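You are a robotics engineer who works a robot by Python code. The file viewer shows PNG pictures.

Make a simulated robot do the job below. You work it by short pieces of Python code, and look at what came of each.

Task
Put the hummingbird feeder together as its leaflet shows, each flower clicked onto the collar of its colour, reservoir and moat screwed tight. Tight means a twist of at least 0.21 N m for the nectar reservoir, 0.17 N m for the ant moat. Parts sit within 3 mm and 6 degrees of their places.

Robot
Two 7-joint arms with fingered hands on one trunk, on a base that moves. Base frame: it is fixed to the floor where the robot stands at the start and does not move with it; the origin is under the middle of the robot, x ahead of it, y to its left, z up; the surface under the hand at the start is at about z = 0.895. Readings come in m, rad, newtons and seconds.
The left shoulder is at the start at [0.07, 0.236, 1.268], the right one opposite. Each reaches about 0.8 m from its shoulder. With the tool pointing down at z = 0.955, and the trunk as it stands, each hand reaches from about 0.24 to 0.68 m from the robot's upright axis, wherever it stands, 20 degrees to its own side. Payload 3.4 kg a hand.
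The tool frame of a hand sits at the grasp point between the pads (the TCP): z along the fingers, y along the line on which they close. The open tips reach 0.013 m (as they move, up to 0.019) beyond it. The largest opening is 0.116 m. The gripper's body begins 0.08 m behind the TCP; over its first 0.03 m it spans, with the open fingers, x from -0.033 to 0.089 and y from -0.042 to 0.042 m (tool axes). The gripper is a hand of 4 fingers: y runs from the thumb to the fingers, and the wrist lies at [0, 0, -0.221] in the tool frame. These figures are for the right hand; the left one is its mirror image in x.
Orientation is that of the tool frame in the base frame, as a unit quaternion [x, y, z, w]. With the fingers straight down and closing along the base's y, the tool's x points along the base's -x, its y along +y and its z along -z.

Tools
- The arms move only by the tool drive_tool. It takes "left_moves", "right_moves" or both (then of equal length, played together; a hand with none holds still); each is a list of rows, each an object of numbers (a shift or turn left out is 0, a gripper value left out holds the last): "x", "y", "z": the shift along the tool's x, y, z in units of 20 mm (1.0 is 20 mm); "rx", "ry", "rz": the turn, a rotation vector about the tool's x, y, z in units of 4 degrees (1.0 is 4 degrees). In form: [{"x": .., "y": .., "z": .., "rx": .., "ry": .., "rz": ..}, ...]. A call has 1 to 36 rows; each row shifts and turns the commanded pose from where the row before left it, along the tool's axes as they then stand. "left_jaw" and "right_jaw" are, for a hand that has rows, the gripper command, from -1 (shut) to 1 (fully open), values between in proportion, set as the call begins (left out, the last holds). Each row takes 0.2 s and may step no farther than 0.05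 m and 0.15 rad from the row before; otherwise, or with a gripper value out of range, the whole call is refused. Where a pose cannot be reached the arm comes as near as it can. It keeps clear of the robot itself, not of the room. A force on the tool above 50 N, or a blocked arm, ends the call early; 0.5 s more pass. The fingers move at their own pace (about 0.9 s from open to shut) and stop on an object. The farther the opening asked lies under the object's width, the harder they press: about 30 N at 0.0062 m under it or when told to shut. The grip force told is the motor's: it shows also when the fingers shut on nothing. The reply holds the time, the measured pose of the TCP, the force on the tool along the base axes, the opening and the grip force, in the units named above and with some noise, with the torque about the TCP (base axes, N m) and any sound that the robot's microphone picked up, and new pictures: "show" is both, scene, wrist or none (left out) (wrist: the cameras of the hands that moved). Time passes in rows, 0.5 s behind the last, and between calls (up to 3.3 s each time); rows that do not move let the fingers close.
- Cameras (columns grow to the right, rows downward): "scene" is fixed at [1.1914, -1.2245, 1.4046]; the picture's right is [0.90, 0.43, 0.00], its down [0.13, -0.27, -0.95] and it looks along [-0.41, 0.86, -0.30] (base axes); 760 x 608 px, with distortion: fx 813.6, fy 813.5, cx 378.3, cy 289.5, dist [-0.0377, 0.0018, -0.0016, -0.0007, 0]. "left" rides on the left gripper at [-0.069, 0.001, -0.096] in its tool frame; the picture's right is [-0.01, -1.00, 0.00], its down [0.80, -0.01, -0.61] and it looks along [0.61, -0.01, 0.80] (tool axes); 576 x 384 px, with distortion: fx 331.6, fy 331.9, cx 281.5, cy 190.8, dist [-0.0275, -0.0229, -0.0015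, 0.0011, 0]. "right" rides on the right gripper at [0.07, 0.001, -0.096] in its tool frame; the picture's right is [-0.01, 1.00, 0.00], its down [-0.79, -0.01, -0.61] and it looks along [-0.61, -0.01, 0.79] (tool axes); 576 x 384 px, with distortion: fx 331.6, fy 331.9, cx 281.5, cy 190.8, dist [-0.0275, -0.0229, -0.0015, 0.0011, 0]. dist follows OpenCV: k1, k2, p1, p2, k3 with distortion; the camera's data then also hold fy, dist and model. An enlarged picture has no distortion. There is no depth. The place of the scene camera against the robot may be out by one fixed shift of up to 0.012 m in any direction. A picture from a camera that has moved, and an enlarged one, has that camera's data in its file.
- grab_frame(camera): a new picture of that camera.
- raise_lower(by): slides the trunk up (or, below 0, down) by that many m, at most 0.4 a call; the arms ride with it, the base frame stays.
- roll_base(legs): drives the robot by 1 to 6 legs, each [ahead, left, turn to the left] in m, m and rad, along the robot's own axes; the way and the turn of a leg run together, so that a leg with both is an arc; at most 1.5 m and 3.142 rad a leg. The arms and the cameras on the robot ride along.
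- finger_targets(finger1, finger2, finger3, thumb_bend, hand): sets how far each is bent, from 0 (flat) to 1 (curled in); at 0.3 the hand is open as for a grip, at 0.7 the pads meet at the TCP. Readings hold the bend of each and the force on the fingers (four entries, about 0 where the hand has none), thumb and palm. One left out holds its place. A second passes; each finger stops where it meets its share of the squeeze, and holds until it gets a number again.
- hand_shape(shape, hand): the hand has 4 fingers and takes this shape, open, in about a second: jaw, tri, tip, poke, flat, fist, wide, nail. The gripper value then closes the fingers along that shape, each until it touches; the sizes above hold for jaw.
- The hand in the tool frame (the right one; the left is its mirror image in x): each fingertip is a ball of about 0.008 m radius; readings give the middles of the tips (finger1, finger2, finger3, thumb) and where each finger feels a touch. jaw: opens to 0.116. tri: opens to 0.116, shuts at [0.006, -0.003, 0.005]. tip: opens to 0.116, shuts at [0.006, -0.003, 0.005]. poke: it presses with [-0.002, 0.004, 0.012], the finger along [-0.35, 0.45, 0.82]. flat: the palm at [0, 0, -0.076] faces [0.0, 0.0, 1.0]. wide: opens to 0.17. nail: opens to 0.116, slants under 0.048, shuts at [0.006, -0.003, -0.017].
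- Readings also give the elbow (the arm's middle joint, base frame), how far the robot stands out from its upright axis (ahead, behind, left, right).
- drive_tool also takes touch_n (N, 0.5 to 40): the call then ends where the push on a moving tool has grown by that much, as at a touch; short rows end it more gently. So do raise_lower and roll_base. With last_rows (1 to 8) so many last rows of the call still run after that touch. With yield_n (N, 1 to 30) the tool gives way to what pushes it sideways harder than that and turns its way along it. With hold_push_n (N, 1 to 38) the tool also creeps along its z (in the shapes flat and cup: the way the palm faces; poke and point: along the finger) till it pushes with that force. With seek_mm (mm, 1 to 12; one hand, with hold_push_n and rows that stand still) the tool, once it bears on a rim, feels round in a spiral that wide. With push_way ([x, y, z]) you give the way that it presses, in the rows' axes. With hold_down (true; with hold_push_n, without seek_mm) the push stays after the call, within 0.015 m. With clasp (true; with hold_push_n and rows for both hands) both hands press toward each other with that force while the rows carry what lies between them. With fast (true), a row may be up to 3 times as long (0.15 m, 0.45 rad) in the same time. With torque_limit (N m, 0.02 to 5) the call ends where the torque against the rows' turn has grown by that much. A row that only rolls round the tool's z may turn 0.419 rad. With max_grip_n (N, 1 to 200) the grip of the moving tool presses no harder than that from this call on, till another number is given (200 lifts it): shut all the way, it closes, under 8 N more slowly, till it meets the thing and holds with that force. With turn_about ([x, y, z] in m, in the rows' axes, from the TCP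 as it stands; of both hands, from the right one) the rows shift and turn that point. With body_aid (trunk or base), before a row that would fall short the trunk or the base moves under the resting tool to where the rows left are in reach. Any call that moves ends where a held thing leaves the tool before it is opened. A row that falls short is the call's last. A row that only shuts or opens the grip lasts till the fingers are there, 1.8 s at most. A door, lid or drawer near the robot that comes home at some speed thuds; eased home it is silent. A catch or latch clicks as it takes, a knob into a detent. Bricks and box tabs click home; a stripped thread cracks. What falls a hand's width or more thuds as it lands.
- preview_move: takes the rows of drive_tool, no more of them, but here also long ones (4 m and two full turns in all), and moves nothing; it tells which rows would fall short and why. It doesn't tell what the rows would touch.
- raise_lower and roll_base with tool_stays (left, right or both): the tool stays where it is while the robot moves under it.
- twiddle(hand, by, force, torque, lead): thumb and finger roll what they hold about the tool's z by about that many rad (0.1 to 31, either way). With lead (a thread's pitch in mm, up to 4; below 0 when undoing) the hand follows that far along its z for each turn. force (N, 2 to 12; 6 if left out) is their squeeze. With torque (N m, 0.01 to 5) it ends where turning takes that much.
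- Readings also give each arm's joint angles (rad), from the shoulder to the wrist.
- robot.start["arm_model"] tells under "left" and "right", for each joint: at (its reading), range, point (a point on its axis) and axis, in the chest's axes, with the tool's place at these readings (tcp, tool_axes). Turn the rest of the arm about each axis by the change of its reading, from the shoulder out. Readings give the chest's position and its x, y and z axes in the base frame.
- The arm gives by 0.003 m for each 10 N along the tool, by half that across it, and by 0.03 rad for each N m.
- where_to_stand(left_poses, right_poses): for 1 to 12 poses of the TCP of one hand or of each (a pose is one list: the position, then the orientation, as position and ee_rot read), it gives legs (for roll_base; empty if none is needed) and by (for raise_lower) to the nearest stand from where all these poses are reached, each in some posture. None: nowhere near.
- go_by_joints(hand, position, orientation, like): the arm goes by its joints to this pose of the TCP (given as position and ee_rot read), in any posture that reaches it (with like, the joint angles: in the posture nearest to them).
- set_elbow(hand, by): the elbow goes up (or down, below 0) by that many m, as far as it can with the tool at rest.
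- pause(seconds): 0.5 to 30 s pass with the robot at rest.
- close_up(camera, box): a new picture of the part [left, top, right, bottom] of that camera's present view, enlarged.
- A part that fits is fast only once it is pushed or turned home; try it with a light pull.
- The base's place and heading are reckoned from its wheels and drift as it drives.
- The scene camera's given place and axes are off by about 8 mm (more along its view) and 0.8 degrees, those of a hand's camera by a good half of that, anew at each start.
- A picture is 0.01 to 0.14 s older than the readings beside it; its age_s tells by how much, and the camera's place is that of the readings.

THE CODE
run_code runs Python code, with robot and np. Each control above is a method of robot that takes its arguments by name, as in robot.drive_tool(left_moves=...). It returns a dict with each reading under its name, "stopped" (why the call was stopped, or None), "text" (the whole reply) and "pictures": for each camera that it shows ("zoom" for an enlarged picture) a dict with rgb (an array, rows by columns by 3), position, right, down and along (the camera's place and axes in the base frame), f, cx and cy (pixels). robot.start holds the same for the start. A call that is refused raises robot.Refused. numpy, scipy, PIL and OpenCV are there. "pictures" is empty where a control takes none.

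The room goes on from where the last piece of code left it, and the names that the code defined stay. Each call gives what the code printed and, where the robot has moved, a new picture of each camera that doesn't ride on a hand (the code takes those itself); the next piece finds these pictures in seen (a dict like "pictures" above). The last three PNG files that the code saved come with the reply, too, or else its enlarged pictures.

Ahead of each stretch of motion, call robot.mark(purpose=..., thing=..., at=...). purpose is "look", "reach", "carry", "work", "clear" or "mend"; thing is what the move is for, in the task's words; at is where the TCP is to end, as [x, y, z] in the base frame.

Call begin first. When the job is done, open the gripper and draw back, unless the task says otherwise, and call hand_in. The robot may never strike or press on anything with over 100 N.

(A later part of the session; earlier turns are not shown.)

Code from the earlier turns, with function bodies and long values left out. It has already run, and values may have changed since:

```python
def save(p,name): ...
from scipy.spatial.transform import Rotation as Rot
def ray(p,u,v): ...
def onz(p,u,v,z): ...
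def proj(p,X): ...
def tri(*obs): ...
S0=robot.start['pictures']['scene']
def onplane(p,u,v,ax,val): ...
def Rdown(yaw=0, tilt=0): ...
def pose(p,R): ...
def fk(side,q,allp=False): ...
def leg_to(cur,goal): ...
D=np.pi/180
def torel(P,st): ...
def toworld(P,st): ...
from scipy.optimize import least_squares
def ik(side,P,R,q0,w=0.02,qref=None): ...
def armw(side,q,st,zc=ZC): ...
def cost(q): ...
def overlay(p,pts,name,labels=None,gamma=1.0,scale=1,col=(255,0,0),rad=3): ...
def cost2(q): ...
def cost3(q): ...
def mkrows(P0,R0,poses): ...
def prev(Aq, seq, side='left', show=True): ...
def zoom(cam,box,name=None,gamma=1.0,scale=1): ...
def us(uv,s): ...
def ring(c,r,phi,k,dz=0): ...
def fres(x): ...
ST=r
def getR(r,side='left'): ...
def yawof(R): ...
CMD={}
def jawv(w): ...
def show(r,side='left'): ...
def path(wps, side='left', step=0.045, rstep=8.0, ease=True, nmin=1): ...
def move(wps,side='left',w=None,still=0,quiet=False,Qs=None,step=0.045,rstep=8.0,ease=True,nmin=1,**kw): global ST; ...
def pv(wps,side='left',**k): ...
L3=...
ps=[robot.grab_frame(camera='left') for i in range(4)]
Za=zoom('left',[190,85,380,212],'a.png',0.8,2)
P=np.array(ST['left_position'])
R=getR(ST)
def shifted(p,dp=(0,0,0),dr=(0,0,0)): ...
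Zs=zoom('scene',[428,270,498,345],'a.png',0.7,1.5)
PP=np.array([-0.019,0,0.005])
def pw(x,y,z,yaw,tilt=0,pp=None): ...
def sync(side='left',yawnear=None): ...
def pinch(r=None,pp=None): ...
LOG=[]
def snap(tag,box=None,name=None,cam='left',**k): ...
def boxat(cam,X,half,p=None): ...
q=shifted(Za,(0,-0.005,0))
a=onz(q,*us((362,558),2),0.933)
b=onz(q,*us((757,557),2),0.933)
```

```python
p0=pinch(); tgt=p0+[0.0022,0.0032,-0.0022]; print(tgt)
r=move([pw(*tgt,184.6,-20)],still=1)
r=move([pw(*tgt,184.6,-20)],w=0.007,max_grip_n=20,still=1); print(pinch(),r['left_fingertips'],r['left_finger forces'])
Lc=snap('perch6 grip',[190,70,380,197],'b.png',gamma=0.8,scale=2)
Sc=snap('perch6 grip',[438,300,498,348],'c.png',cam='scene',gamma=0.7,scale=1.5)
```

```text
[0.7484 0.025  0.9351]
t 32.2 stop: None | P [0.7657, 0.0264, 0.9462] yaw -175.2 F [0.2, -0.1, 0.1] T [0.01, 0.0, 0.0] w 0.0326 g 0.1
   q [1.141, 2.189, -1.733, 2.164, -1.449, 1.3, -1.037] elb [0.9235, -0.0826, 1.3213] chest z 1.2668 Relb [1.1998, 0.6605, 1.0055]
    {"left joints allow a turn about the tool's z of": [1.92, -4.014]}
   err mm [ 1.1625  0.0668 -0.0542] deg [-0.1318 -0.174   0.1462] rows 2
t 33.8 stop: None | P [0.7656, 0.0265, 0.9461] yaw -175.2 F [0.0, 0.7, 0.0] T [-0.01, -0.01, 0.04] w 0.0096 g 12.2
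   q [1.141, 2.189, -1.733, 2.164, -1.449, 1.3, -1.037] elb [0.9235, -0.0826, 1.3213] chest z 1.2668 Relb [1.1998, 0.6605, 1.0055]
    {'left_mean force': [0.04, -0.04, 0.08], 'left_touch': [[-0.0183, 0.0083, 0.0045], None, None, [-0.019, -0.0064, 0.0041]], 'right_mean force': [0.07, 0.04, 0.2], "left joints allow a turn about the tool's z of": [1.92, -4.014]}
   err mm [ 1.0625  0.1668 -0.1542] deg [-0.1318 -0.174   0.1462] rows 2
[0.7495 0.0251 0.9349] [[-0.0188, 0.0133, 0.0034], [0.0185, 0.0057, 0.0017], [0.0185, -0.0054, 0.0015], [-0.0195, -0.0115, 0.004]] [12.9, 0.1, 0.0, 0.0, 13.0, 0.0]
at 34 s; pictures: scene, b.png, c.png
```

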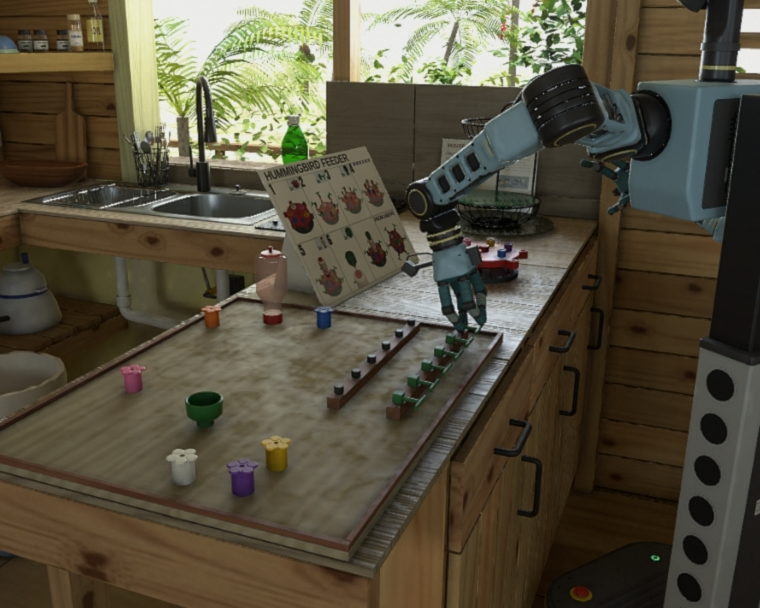

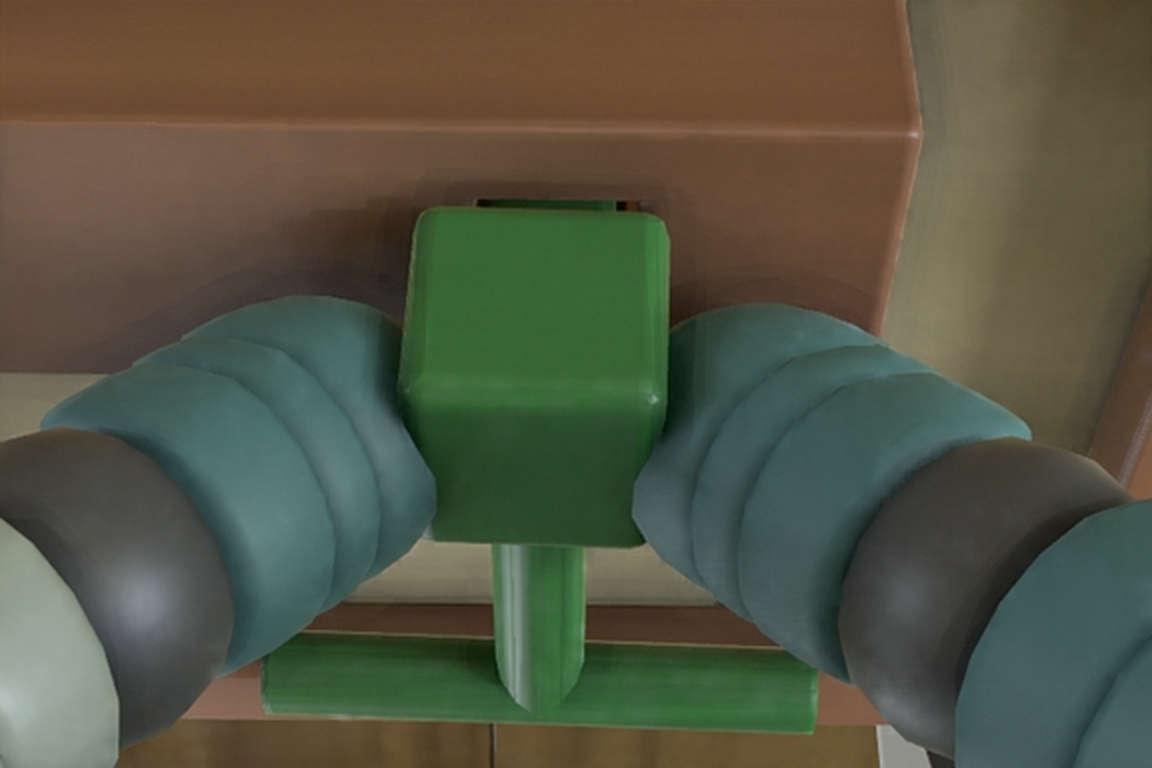

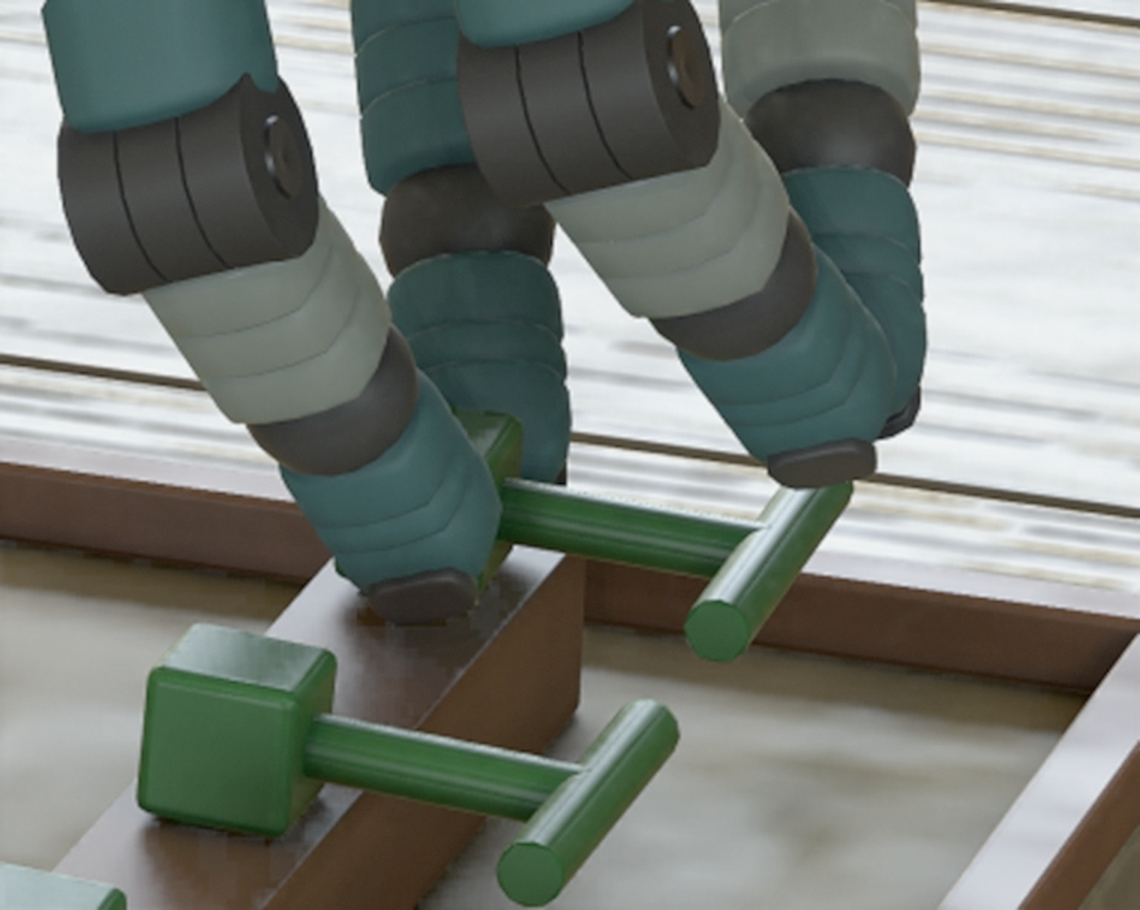

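```python
FC=np.array([0.632,0.479,0.942]); PHI=33.0; RS=0.0922; RC=0.0559
S=ring(FC,RS,PHI*D,0); p0=pinch()
robot.mark(purpose='carry',thing='perch',at=[float(S[0]),float(S[1]),0.96])
wp=[pw(tgt[0],tgt[1],0.958,184.6,-20),pw(tgt[0],tgt[1],0.975,184.6,-20),pw(0.72,0.20,1.02,195,-20),pw(S[0],S[1]-0.03,1.015,211,-20),pw(S[0],S[1],0.995,PHI+180,-20)]
Qs=np.vstack([path([wp[0]],step=0.012,ease=False)])
c0=dict(CMD['left']); CMD['left']=dict(P=Qs[-1][:3],R=Rdown(*Qs[-1][3:]),yaw=Qs[-1][3],tilt=Qs[-1][4]); Q2=path(wp[1:]); CMD['left']=c0
Qs=np.vstack([Qs,Q2])
t=robot.preview_move(left_moves=mkrows(c0['P'],c0['R'],[(q[:3],Rdown(q[3],q[4])) for q in Qs]))['text'].split('\n')[0]; print(t)
if t.startswith('every'):
    r=move(None,Qs=Qs,still=2); print(pinch(),r['left_fingertips'])
    Ld=snap('p1 hover',None,'a.png')
    Le=snap('p1 hover',[150,0,420,180],'b.png',gamma=0.8,scale=2)
    Re=snap('p1 hover',boxat('right',S+[0,0,0.02],90),'c.png',cam='right',scale=2)
```

```text
every row is in reach
t 38.3 stop: None | P [0.7254, 0.5397, 1.0026] yaw -146.9 F [-0.3, 0.5, -0.1] T [-0.07, 0.0, 0.04] w 0.0087 g 8.3
   q [1.279, 0.611, -1.391, 1.702, -1.524, 1.407, 0.607] elb [0.679, 0.191, 1.2067] chest z 1.2709 Relb [1.2003, 0.6612, 1.0062]
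    {'left_mean force': [-0.18, 0.24, -0.11], 'left_touch': [[-0.0194, 0.0073, 0.0038], None, None, [-0.0189, -0.0062, 0.0042]], 'right_mean force': [-0.24, -0.04, 0.01], "left joints allow a turn about the tool's z of": [3.491, -2.443]}
   err mm [ 2.535   1.6916 -3.5968] deg [0.0024 0.1717 0.1702] rows 18
[0.7119 0.5309 0.9914] [[-0.0188, 0.0133, 0.0034], [0.0185, 0.0057, 0.0017], [0.019, -0.0059, 0.002], [-0.0194, -0.012, 0.0046]]
at 38 s; pictures: scene, a.png, b.png, c.png
```

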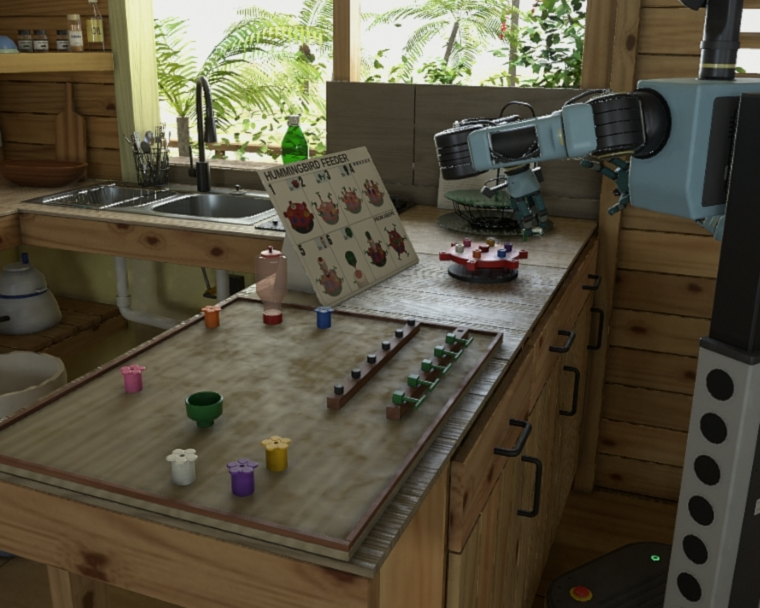

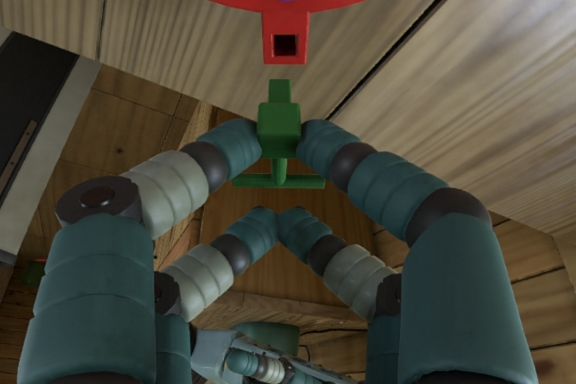

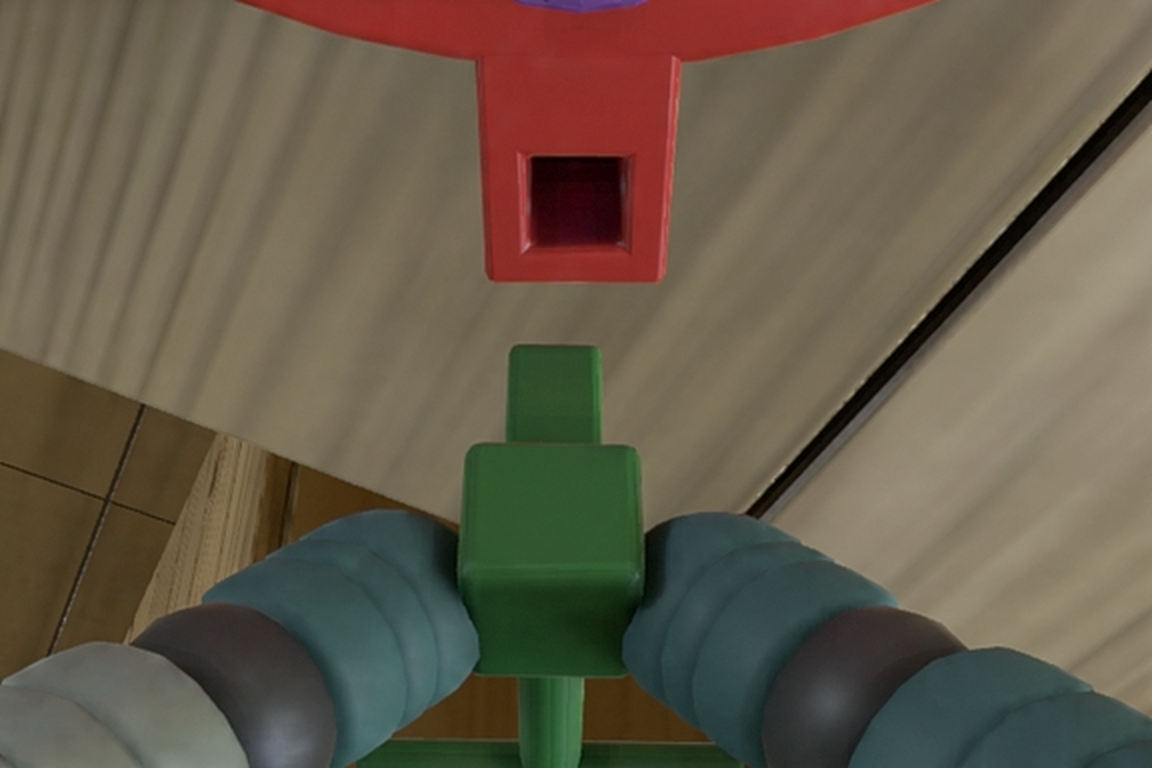

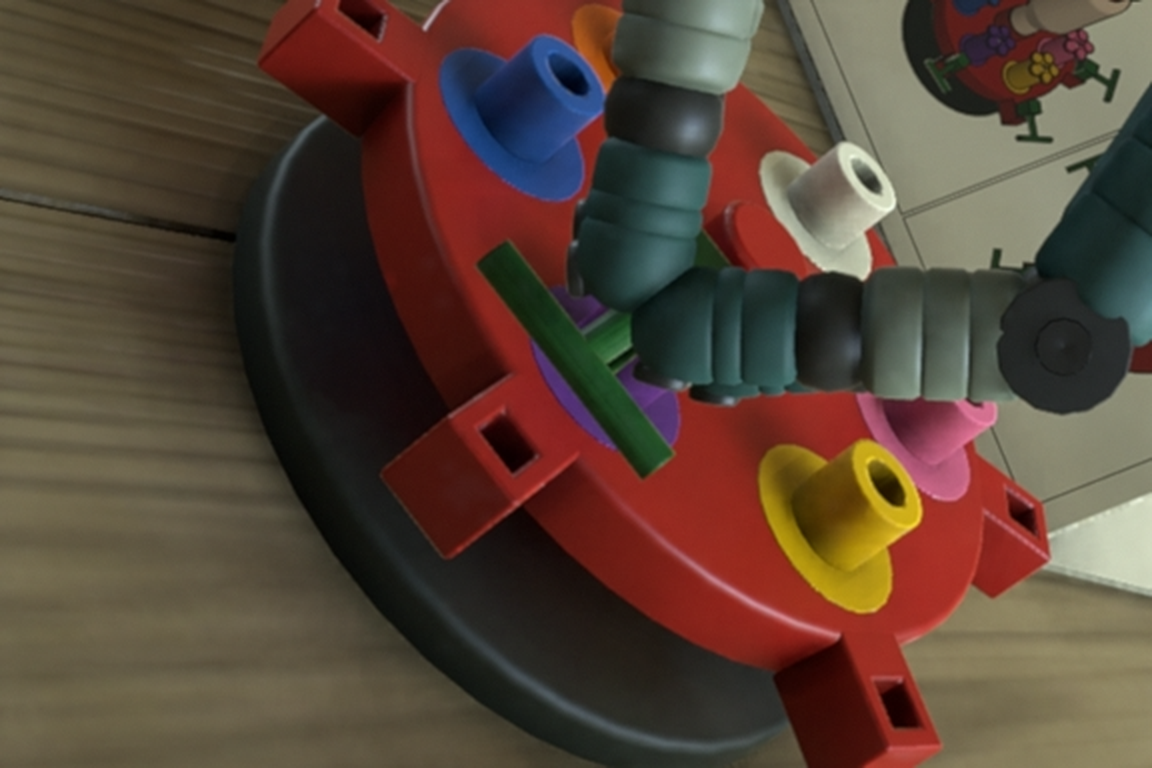

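```python
Se=snap('p1 hover',[496,212,562,265],'a.png',cam='scene',gamma=0.7,scale=1.5)
Lf=snap('p1 hover',[220,20,340,100],'b.png',gamma=0.7,scale=2)
Lg=snap('p1 hover',[205,92,355,192],'c.png',gamma=0.6,scale=2)
```

```text
at 38 s; pictures: a.png, b.png, c.png
```

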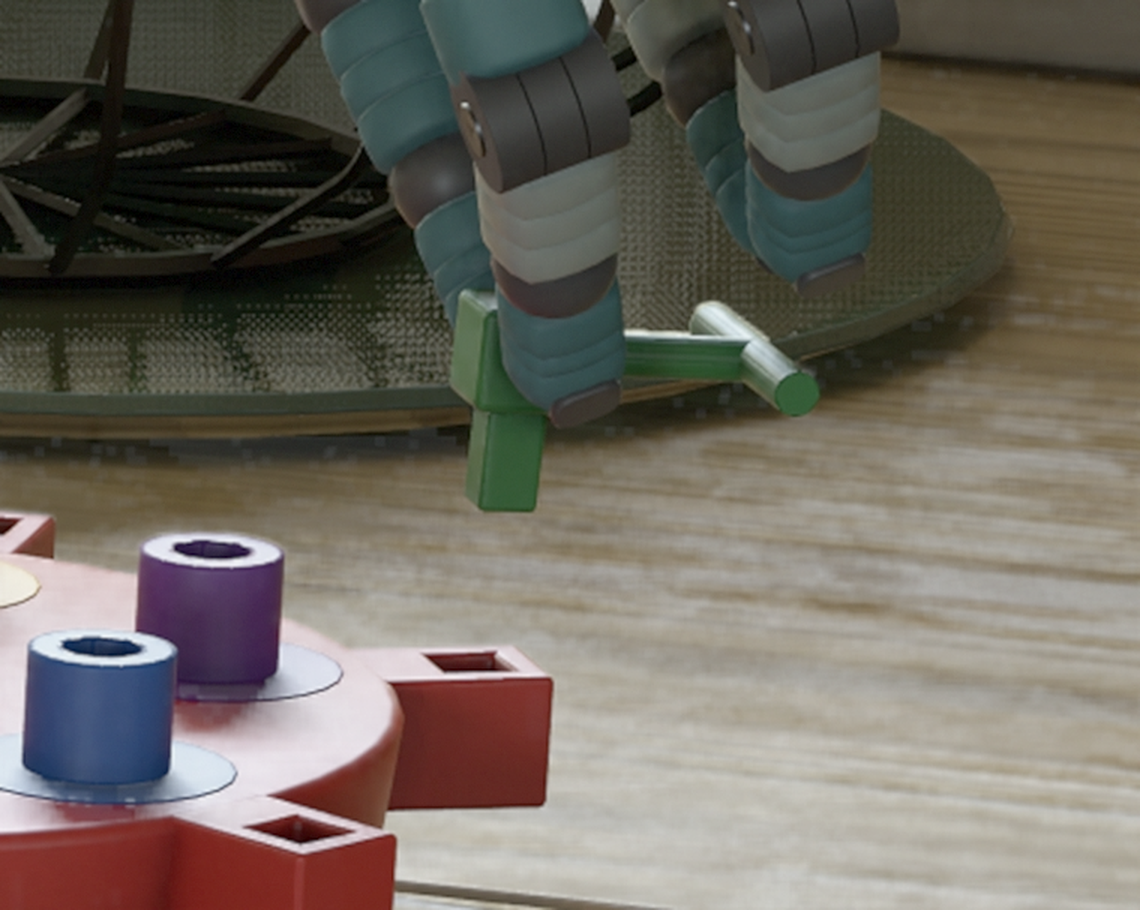

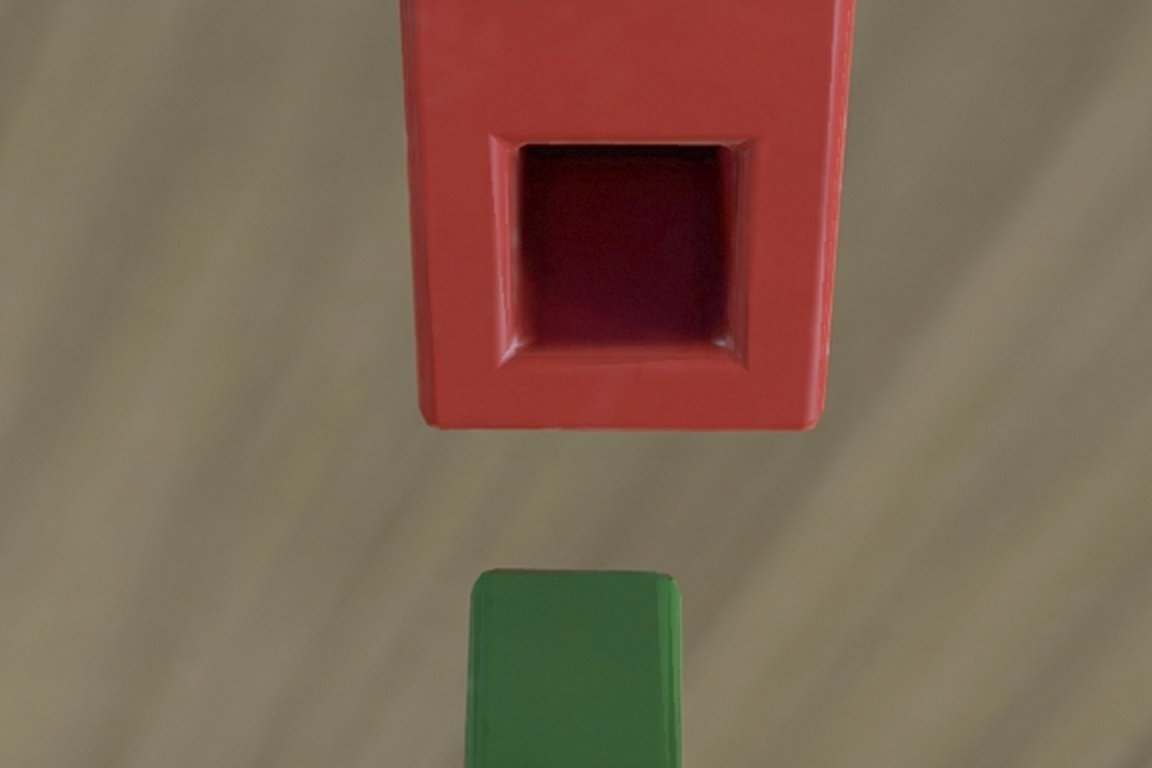

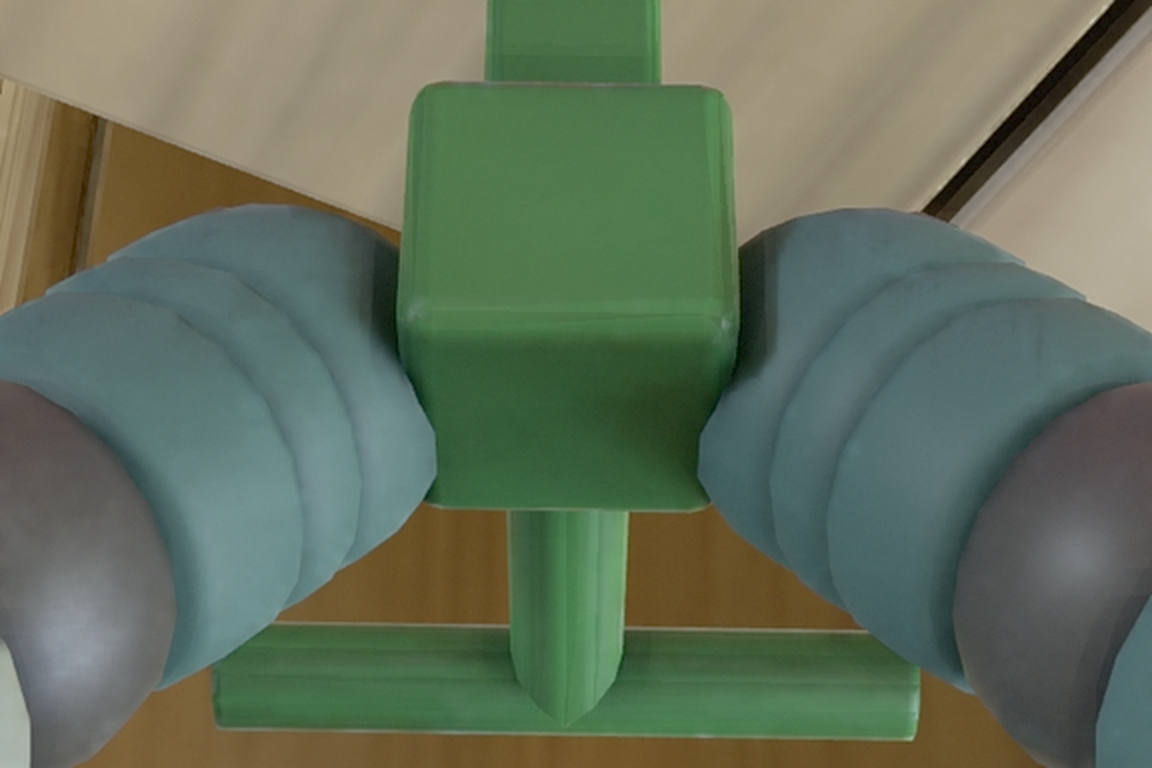

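```python
CAMDP=np.array([0,-0.005,0.0])
def LC(p): return shifted(p,CAMDP)
def atdepth(p,u,v,dep):
    o,d=ray(p,u,v); return o+d*dep/(d@p['along'])
q=LC(Lf); ro=np.array([np.cos(PHI*D),np.sin(PHI*D),0]); ta=np.array([-ro[1],ro[0],0])
for dep in (0.118,0.1207,0.124):
    T=atdepth(q,*us((577,571),2),dep)+ro*0.0037
    dsc=us((470,661),1.5)-us((500.5,502),1.5)
    f=lambda z: proj(Se,onz(q,*us((623,250),2),z[0]))-proj(Se,T)-dsc
    s=least_squares(f,[0.94]); H=onz(q,*us((623,250),2),s.x[0])
    a=onz(q,*us((420,415),2),s.x[0]);b=onz(q,*us((826,415),2),s.x[0])
    a2=onz(q,*us((517,250),2),s.x[0]-0.0007);b2=onz(q,*us((733,250),2),s.x[0]-0.0007)
    print(dep,'T',T,'H',H,'d rad,tan,z',(H-T)@ro,(H-T)@ta,(H-T)[2],'res px',s.fun,'lug w',np.linalg.norm(a-b),'hole',np.linalg.norm(a2-b2),'Ttool',getR(ST).inv().apply(T-ST['left_position']))
a=onz(q,*us((440,429),2),H[2]);b=onz(q,*us((805,431),2),H[2]); print('lug tangential dir',np.arctan2(*(b-a)[[1,0]])/D-90)
a=onz(q,*us((400,0),2),H[2]);b=onz(q,*us((420,415),2),H[2]);c=onz(q,*us((856,0),2),H[2]);d=onz(q,*us((826,415),2),H[2]); print('lug radial dir',np.arctan2(*(b+d-a-c)[[1,0]])/D)
q2=LC(Lg); a=onz(q2,*us((215,676),2),T[2]+0.019);b=onz(q2,*us((918,686),2),T[2]+0.019); print('T-bar dir',np.arctan2(*(b-a)[[1,0]])/D-90,np.linalg.norm(a-b),((a+b)/2-T)@ro,((a+b)/2-T)@ta)
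print(pinch(),CMD['left'])
```

```text
0.118 T [0.7112 0.5274 0.9676] H [0.7082 0.5276 0.9456] d rad,tan,z -0.002460432256957061 0.001797668530926522 -0.021982696966697968 res px [-0.3847  0.2378] lug w 0.01785291010459945 hole 0.00908919645100818 Ttool [-0.0294  0.0026  0.0266]
0.1207 T [0.7127 0.5284 0.9653] H [0.7095 0.5285 0.9432] d rad,tan,z -0.0026583250303570116 0.0018342785904374938 -0.022143584995576227 res px [-1.477   0.9132] lug w 0.01821021892865596 hole 0.009270046932582413 Ttool [-0.0285  0.0026  0.0293]
0.124 T [0.7145 0.5296 0.9626] H [0.7111 0.5296 0.9403] d rad,tan,z -0.002900065089326608 0.0018790267952689605 -0.022340420799926042 res px [-2.8106  1.7377] lug w 0.018646958873910532 hole 0.009491101169433786 Ttool [-0.0274  0.0026  0.0326]
lug tangential dir 33.27382232877059
lug radial dir 33.38016458747994
T-bar dir 32.34096479880334 0.04067866923022066 0.03567373257036762 -0.00024244975993843845
[0.7119 0.5309 0.9914] {'P': array([0.7229, 0.538 , 1.0062]), 'R': Rotation.from_matrix(array([[ 0.7881,  0.5446,  0.2868],
                            [ 0.5118, -0.8387,  0.1863],
                            [ 0.342 ,  0.    , -0.9397]])), 'yaw': np.float64(213.0), 'tilt': np.float64(-20.0)}
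at 38 s; pictures: none, as the robot has not moved
```

```python
def cpinch(pp=None):
    c=CMD['left']; return c['P']+c['R'].apply(PP if pp is None else pp)
c=cpinch()-0.0026*ro+0.0018*ta+[0,0,-0.019]
r=move([pw(*c,214.0,-20)],still=2,step=0.012); print(pinch())
Lh=snap('p1 low',[220,40,340,120],'a.png',gamma=0.7,scale=2)
Sh=snap('p1 low',[506,230,546,262],'b.png',cam='scene',gamma=0.7,scale=1.5)
Rh=snap('p1 low',boxat('right',H+[0,0,0.005],40),'c.png',cam='right',gamma=0.7,scale=2)
```

```text
t 39.1 stop: None | P [0.7214, 0.5386, 0.9856] yaw -146.0 F [-0.1, 0.7, -0.3] T [-0.01, -0.02, 0.01] w 0.0087 g 7.9
   q [1.251, 0.613, -1.407, 1.681, -1.546, 1.375, 0.6] elb [0.6777, 0.1937, 1.2008] chest z 1.2709 Relb [1.2003, 0.6612, 1.0062]
    {'left_mean force': [-0.2, 0.02, -0.18], 'left_touch': [[-0.019, 0.0077, 0.0042], None, None, [-0.0185, -0.0069, 0.0045]], 'right_mean force': [-0.49, 0.18, 0.33], "left joints allow a turn about the tool's z of": [3.491, -2.443]}
   err mm [ 1.8514  0.2631 -1.5968] deg [-0.1956 -0.048  -0.0331] rows 4
[0.708  0.5295 0.9744]
at 39 s; pictures: scene, a.png, b.png, c.png
```

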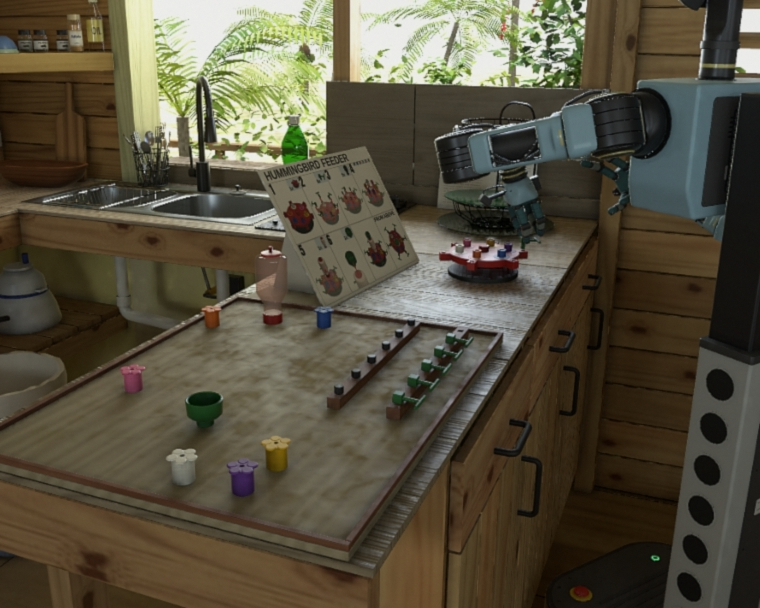

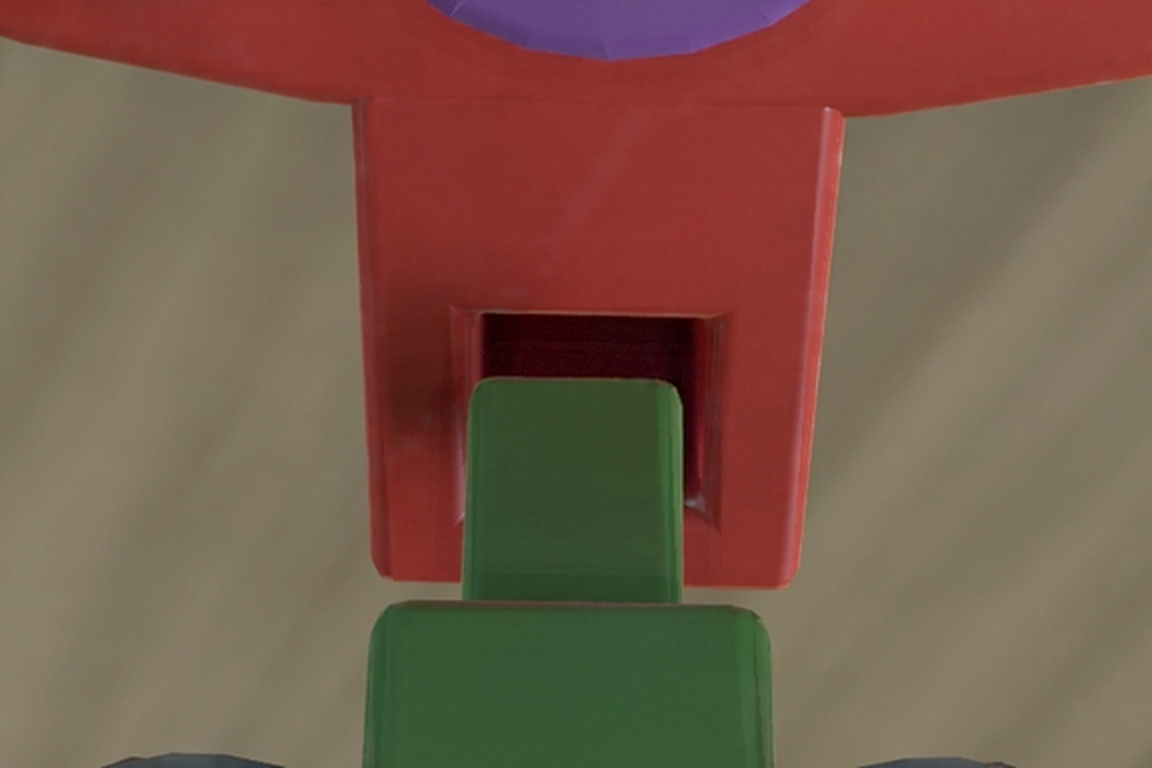

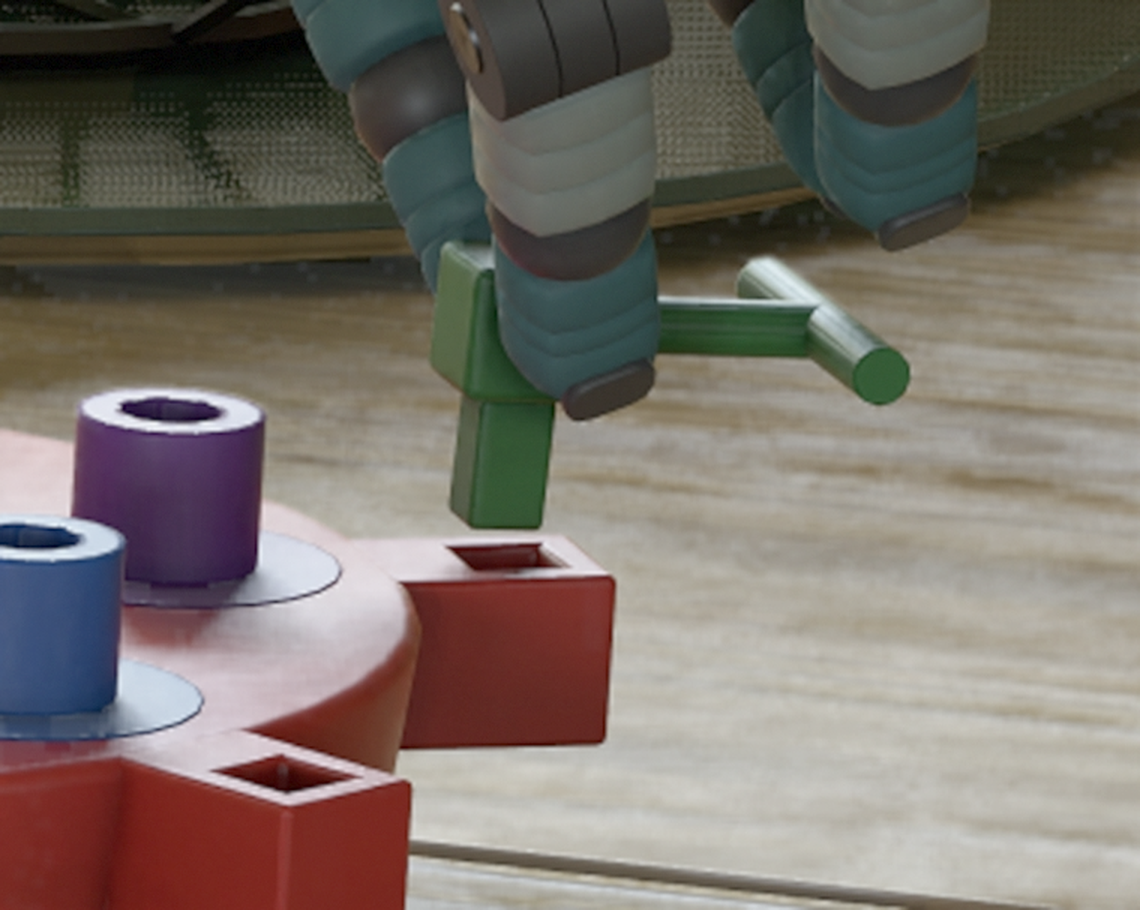

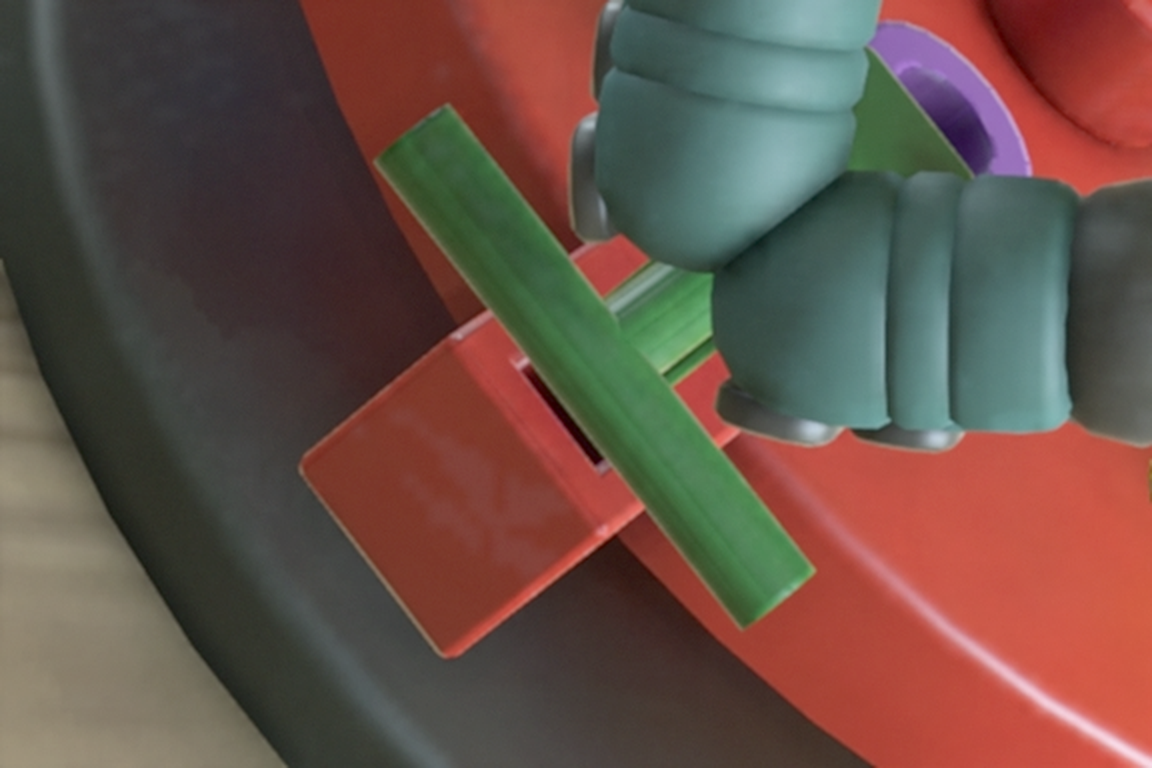

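```python
robot.mark(purpose='work',thing='perch',at=[0.722,0.540,0.968])
c=cpinch()+0.0012*ro+0.0005*ta
Qs=np.array([pw(*(c+[0,0,-dz]),213.8,-20) for dz in (0.0005,0.002,0.004,0.006,0.009,0.012,0.014,0.016,0.018,0.020)])
r=move(None,Qs=Qs,touch_n=6); print(pinch()); print(r['text'].split('\n')[-4:])
Li=snap('p1 in',[205,60,355,160],'a.png',gamma=0.7,scale=2)
Si=snap('p1 in',[436,222,546,290],'b.png',cam='scene',gamma=0.7,scale=1.5)
```

```text
t 41.0 stop: stopped in row 7 (left hand): the force on the tool changed by as much as was asked; the commanded pose now lies on the row's line, as far along as the tool got | P [0.7225, 0.5392, 0.9796] yaw -146.5 F [0.6, 0.4, -0.7] T [0.03, -0.02, -0.03] w 0.0087 g 9.6
   q [1.243, 0.609, -1.412, 1.674, -1.553, 1.368, 0.585] elb [0.6792, 0.1943, 1.1973] chest z 1.2708 Relb [1.2003, 0.6612, 1.0062]
    {'left_touch': [[-0.0177, 0.0076, 0.0036], None, None, [-0.0198, -0.007, 0.0052]], "left joints allow a turn about the tool's z of": [3.491, -2.443], 'stopped in row 7 (left hand)': "the force on the tool changed by as much as was asked; the commanded pose now lies on the row's line, as far along as the tool got"}
   err mm [ 2.1859 -0.163  12.4032] deg [-0.1254 -0.0055 -0.2979] rows 10
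[0.709  0.5303 0.9684]
['stands out: [0.532, 0.263, 0.437, 0.361]', 'chest position: [1.1262, 0.3493, 1.2708]', 'chest axes: [[-0.8492, 0.5281, -0.0024], [-0.5281, -0.8492, 0.0003], [-0.0018, 0.0015, 1.0]]', "stopped in row 7 (left hand): the force on the tool changed by as much as was asked; the commanded pose now lies on the row's line, as far along as the tool got"]
at 41 s; pictures: scene, a.png, b.png
```

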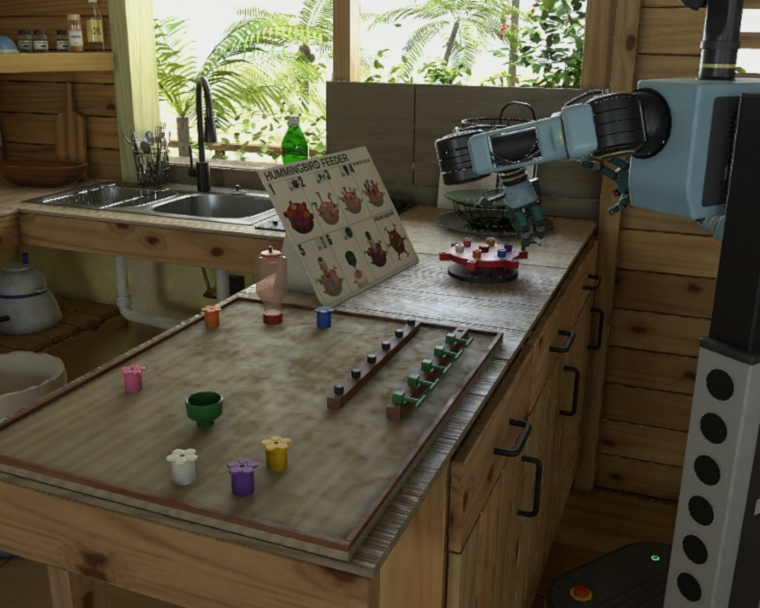

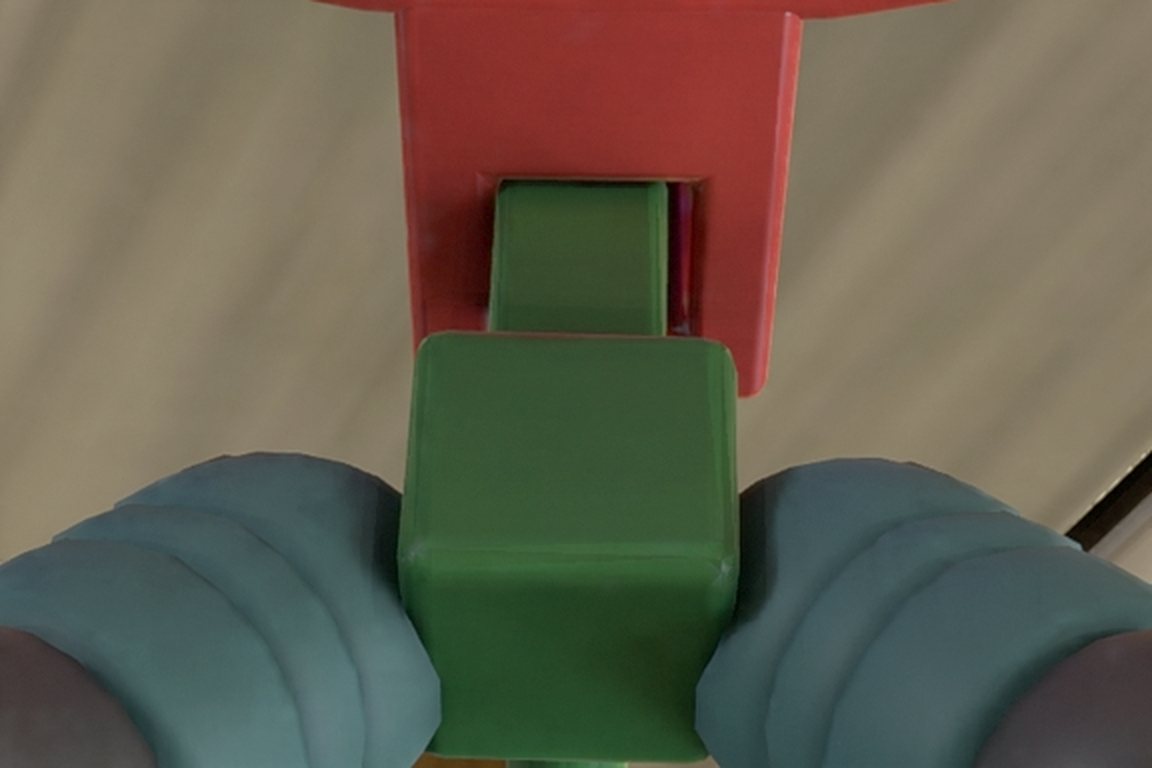

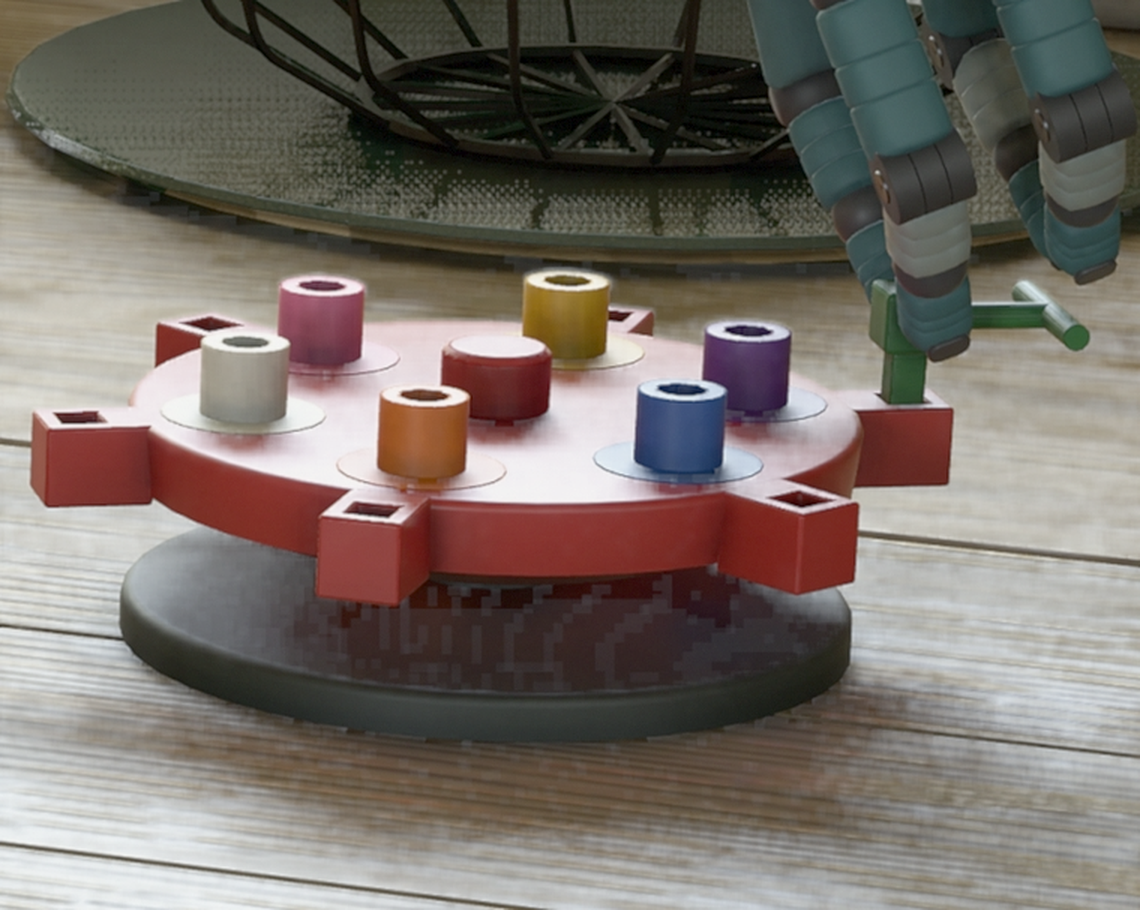

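```python
CMD['left']['P'][2]=ST['left_position'][2]+0.001
def push(F,n=6,shift=(0,0,0),w=None,side='left',quiet=False,**kw):
    global ST
    c=CMD[side]; before=np.array(ST[side+'_position'])
    rows=(mkrows(c['P'],c['R'],[(c['P']+np.asarray(shift,float),c['R'])]) if np.any(shift) else [])+[{}]*n
    args={side+'_moves':rows}
    if w is not None: args[side+'_jaw']=jawv(w)
    r=robot.drive_tool(**args,hold_push_n=F,push_way=[float(v) for v in c['R'].inv().apply([0,0,-1])],**kw); ST=r
    d=np.array(r[side+'_position'])-before
    c['P']=c['P']+np.array([*(d[:2] if 'seek_mm' in kw else np.asarray(shift,float)[:2]),d[2]])
    if not quiet: show(r,side); print('   moved mm',d*1000)
    return r
r=push(8,n=7,shift=0.0006*ta,w=0.0,max_grip_n=30); print(pinch(),r['left_fingertips'],r['left_finger forces']); print(r['text'].split('\n')[-3:])
Li=snap('p1 in',[205,60,355,160],'a.png',gamma=0.7,scale=2)
Si=snap('p1 in',[436,222,546,290],'b.png',cam='scene',gamma=0.7,scale=1.5)
```

```text
t 44.4 stop: None | P [0.7219, 0.5403, 0.9655] yaw -146.5 F [-2.1, 1.1, 9.7] T [-0.04, 0.08, 0.01] w 0.0094 g 30.0
   q [1.223, 0.6, -1.424, 1.655, -1.573, 1.347, 0.572] elb [0.6813, 0.1947, 1.1948] chest z 1.2706 Relb [1.2003, 0.6612, 1.0062]
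    {'left_mean force': [-0.99, 1.8, 7.78], 'left_touch': [[-0.0179, 0.0081, 0.0049], None, None, [-0.0178, -0.0057, 0.0028]], 'right_mean force': [-0.07, -0.03, -0.08], "left joints allow a turn about the tool's z of": [3.491, -2.443]}
   moved mm [ -0.6   1.1 -14.1]
[0.7084 0.5313 0.9544] [[-0.0191, 0.0119, 0.0035], [0.0186, 0.0049, 0.0021], [0.0191, -0.0047, 0.0019], [-0.0169, -0.0102, 0.0024]] [30.5, 0.0, 0.0, 0.1, 32.3, 0.1]
['stands out: [0.532, 0.263, 0.434, 0.361]', 'chest position: [1.1266, 0.3494, 1.2706]', 'chest axes: [[-0.8492, 0.528, -0.0017], [-0.528, -0.8492, 0.0002], [-0.0013, 0.0011, 1.0]]']
at 44 s; pictures: scene, a.png, b.png
```

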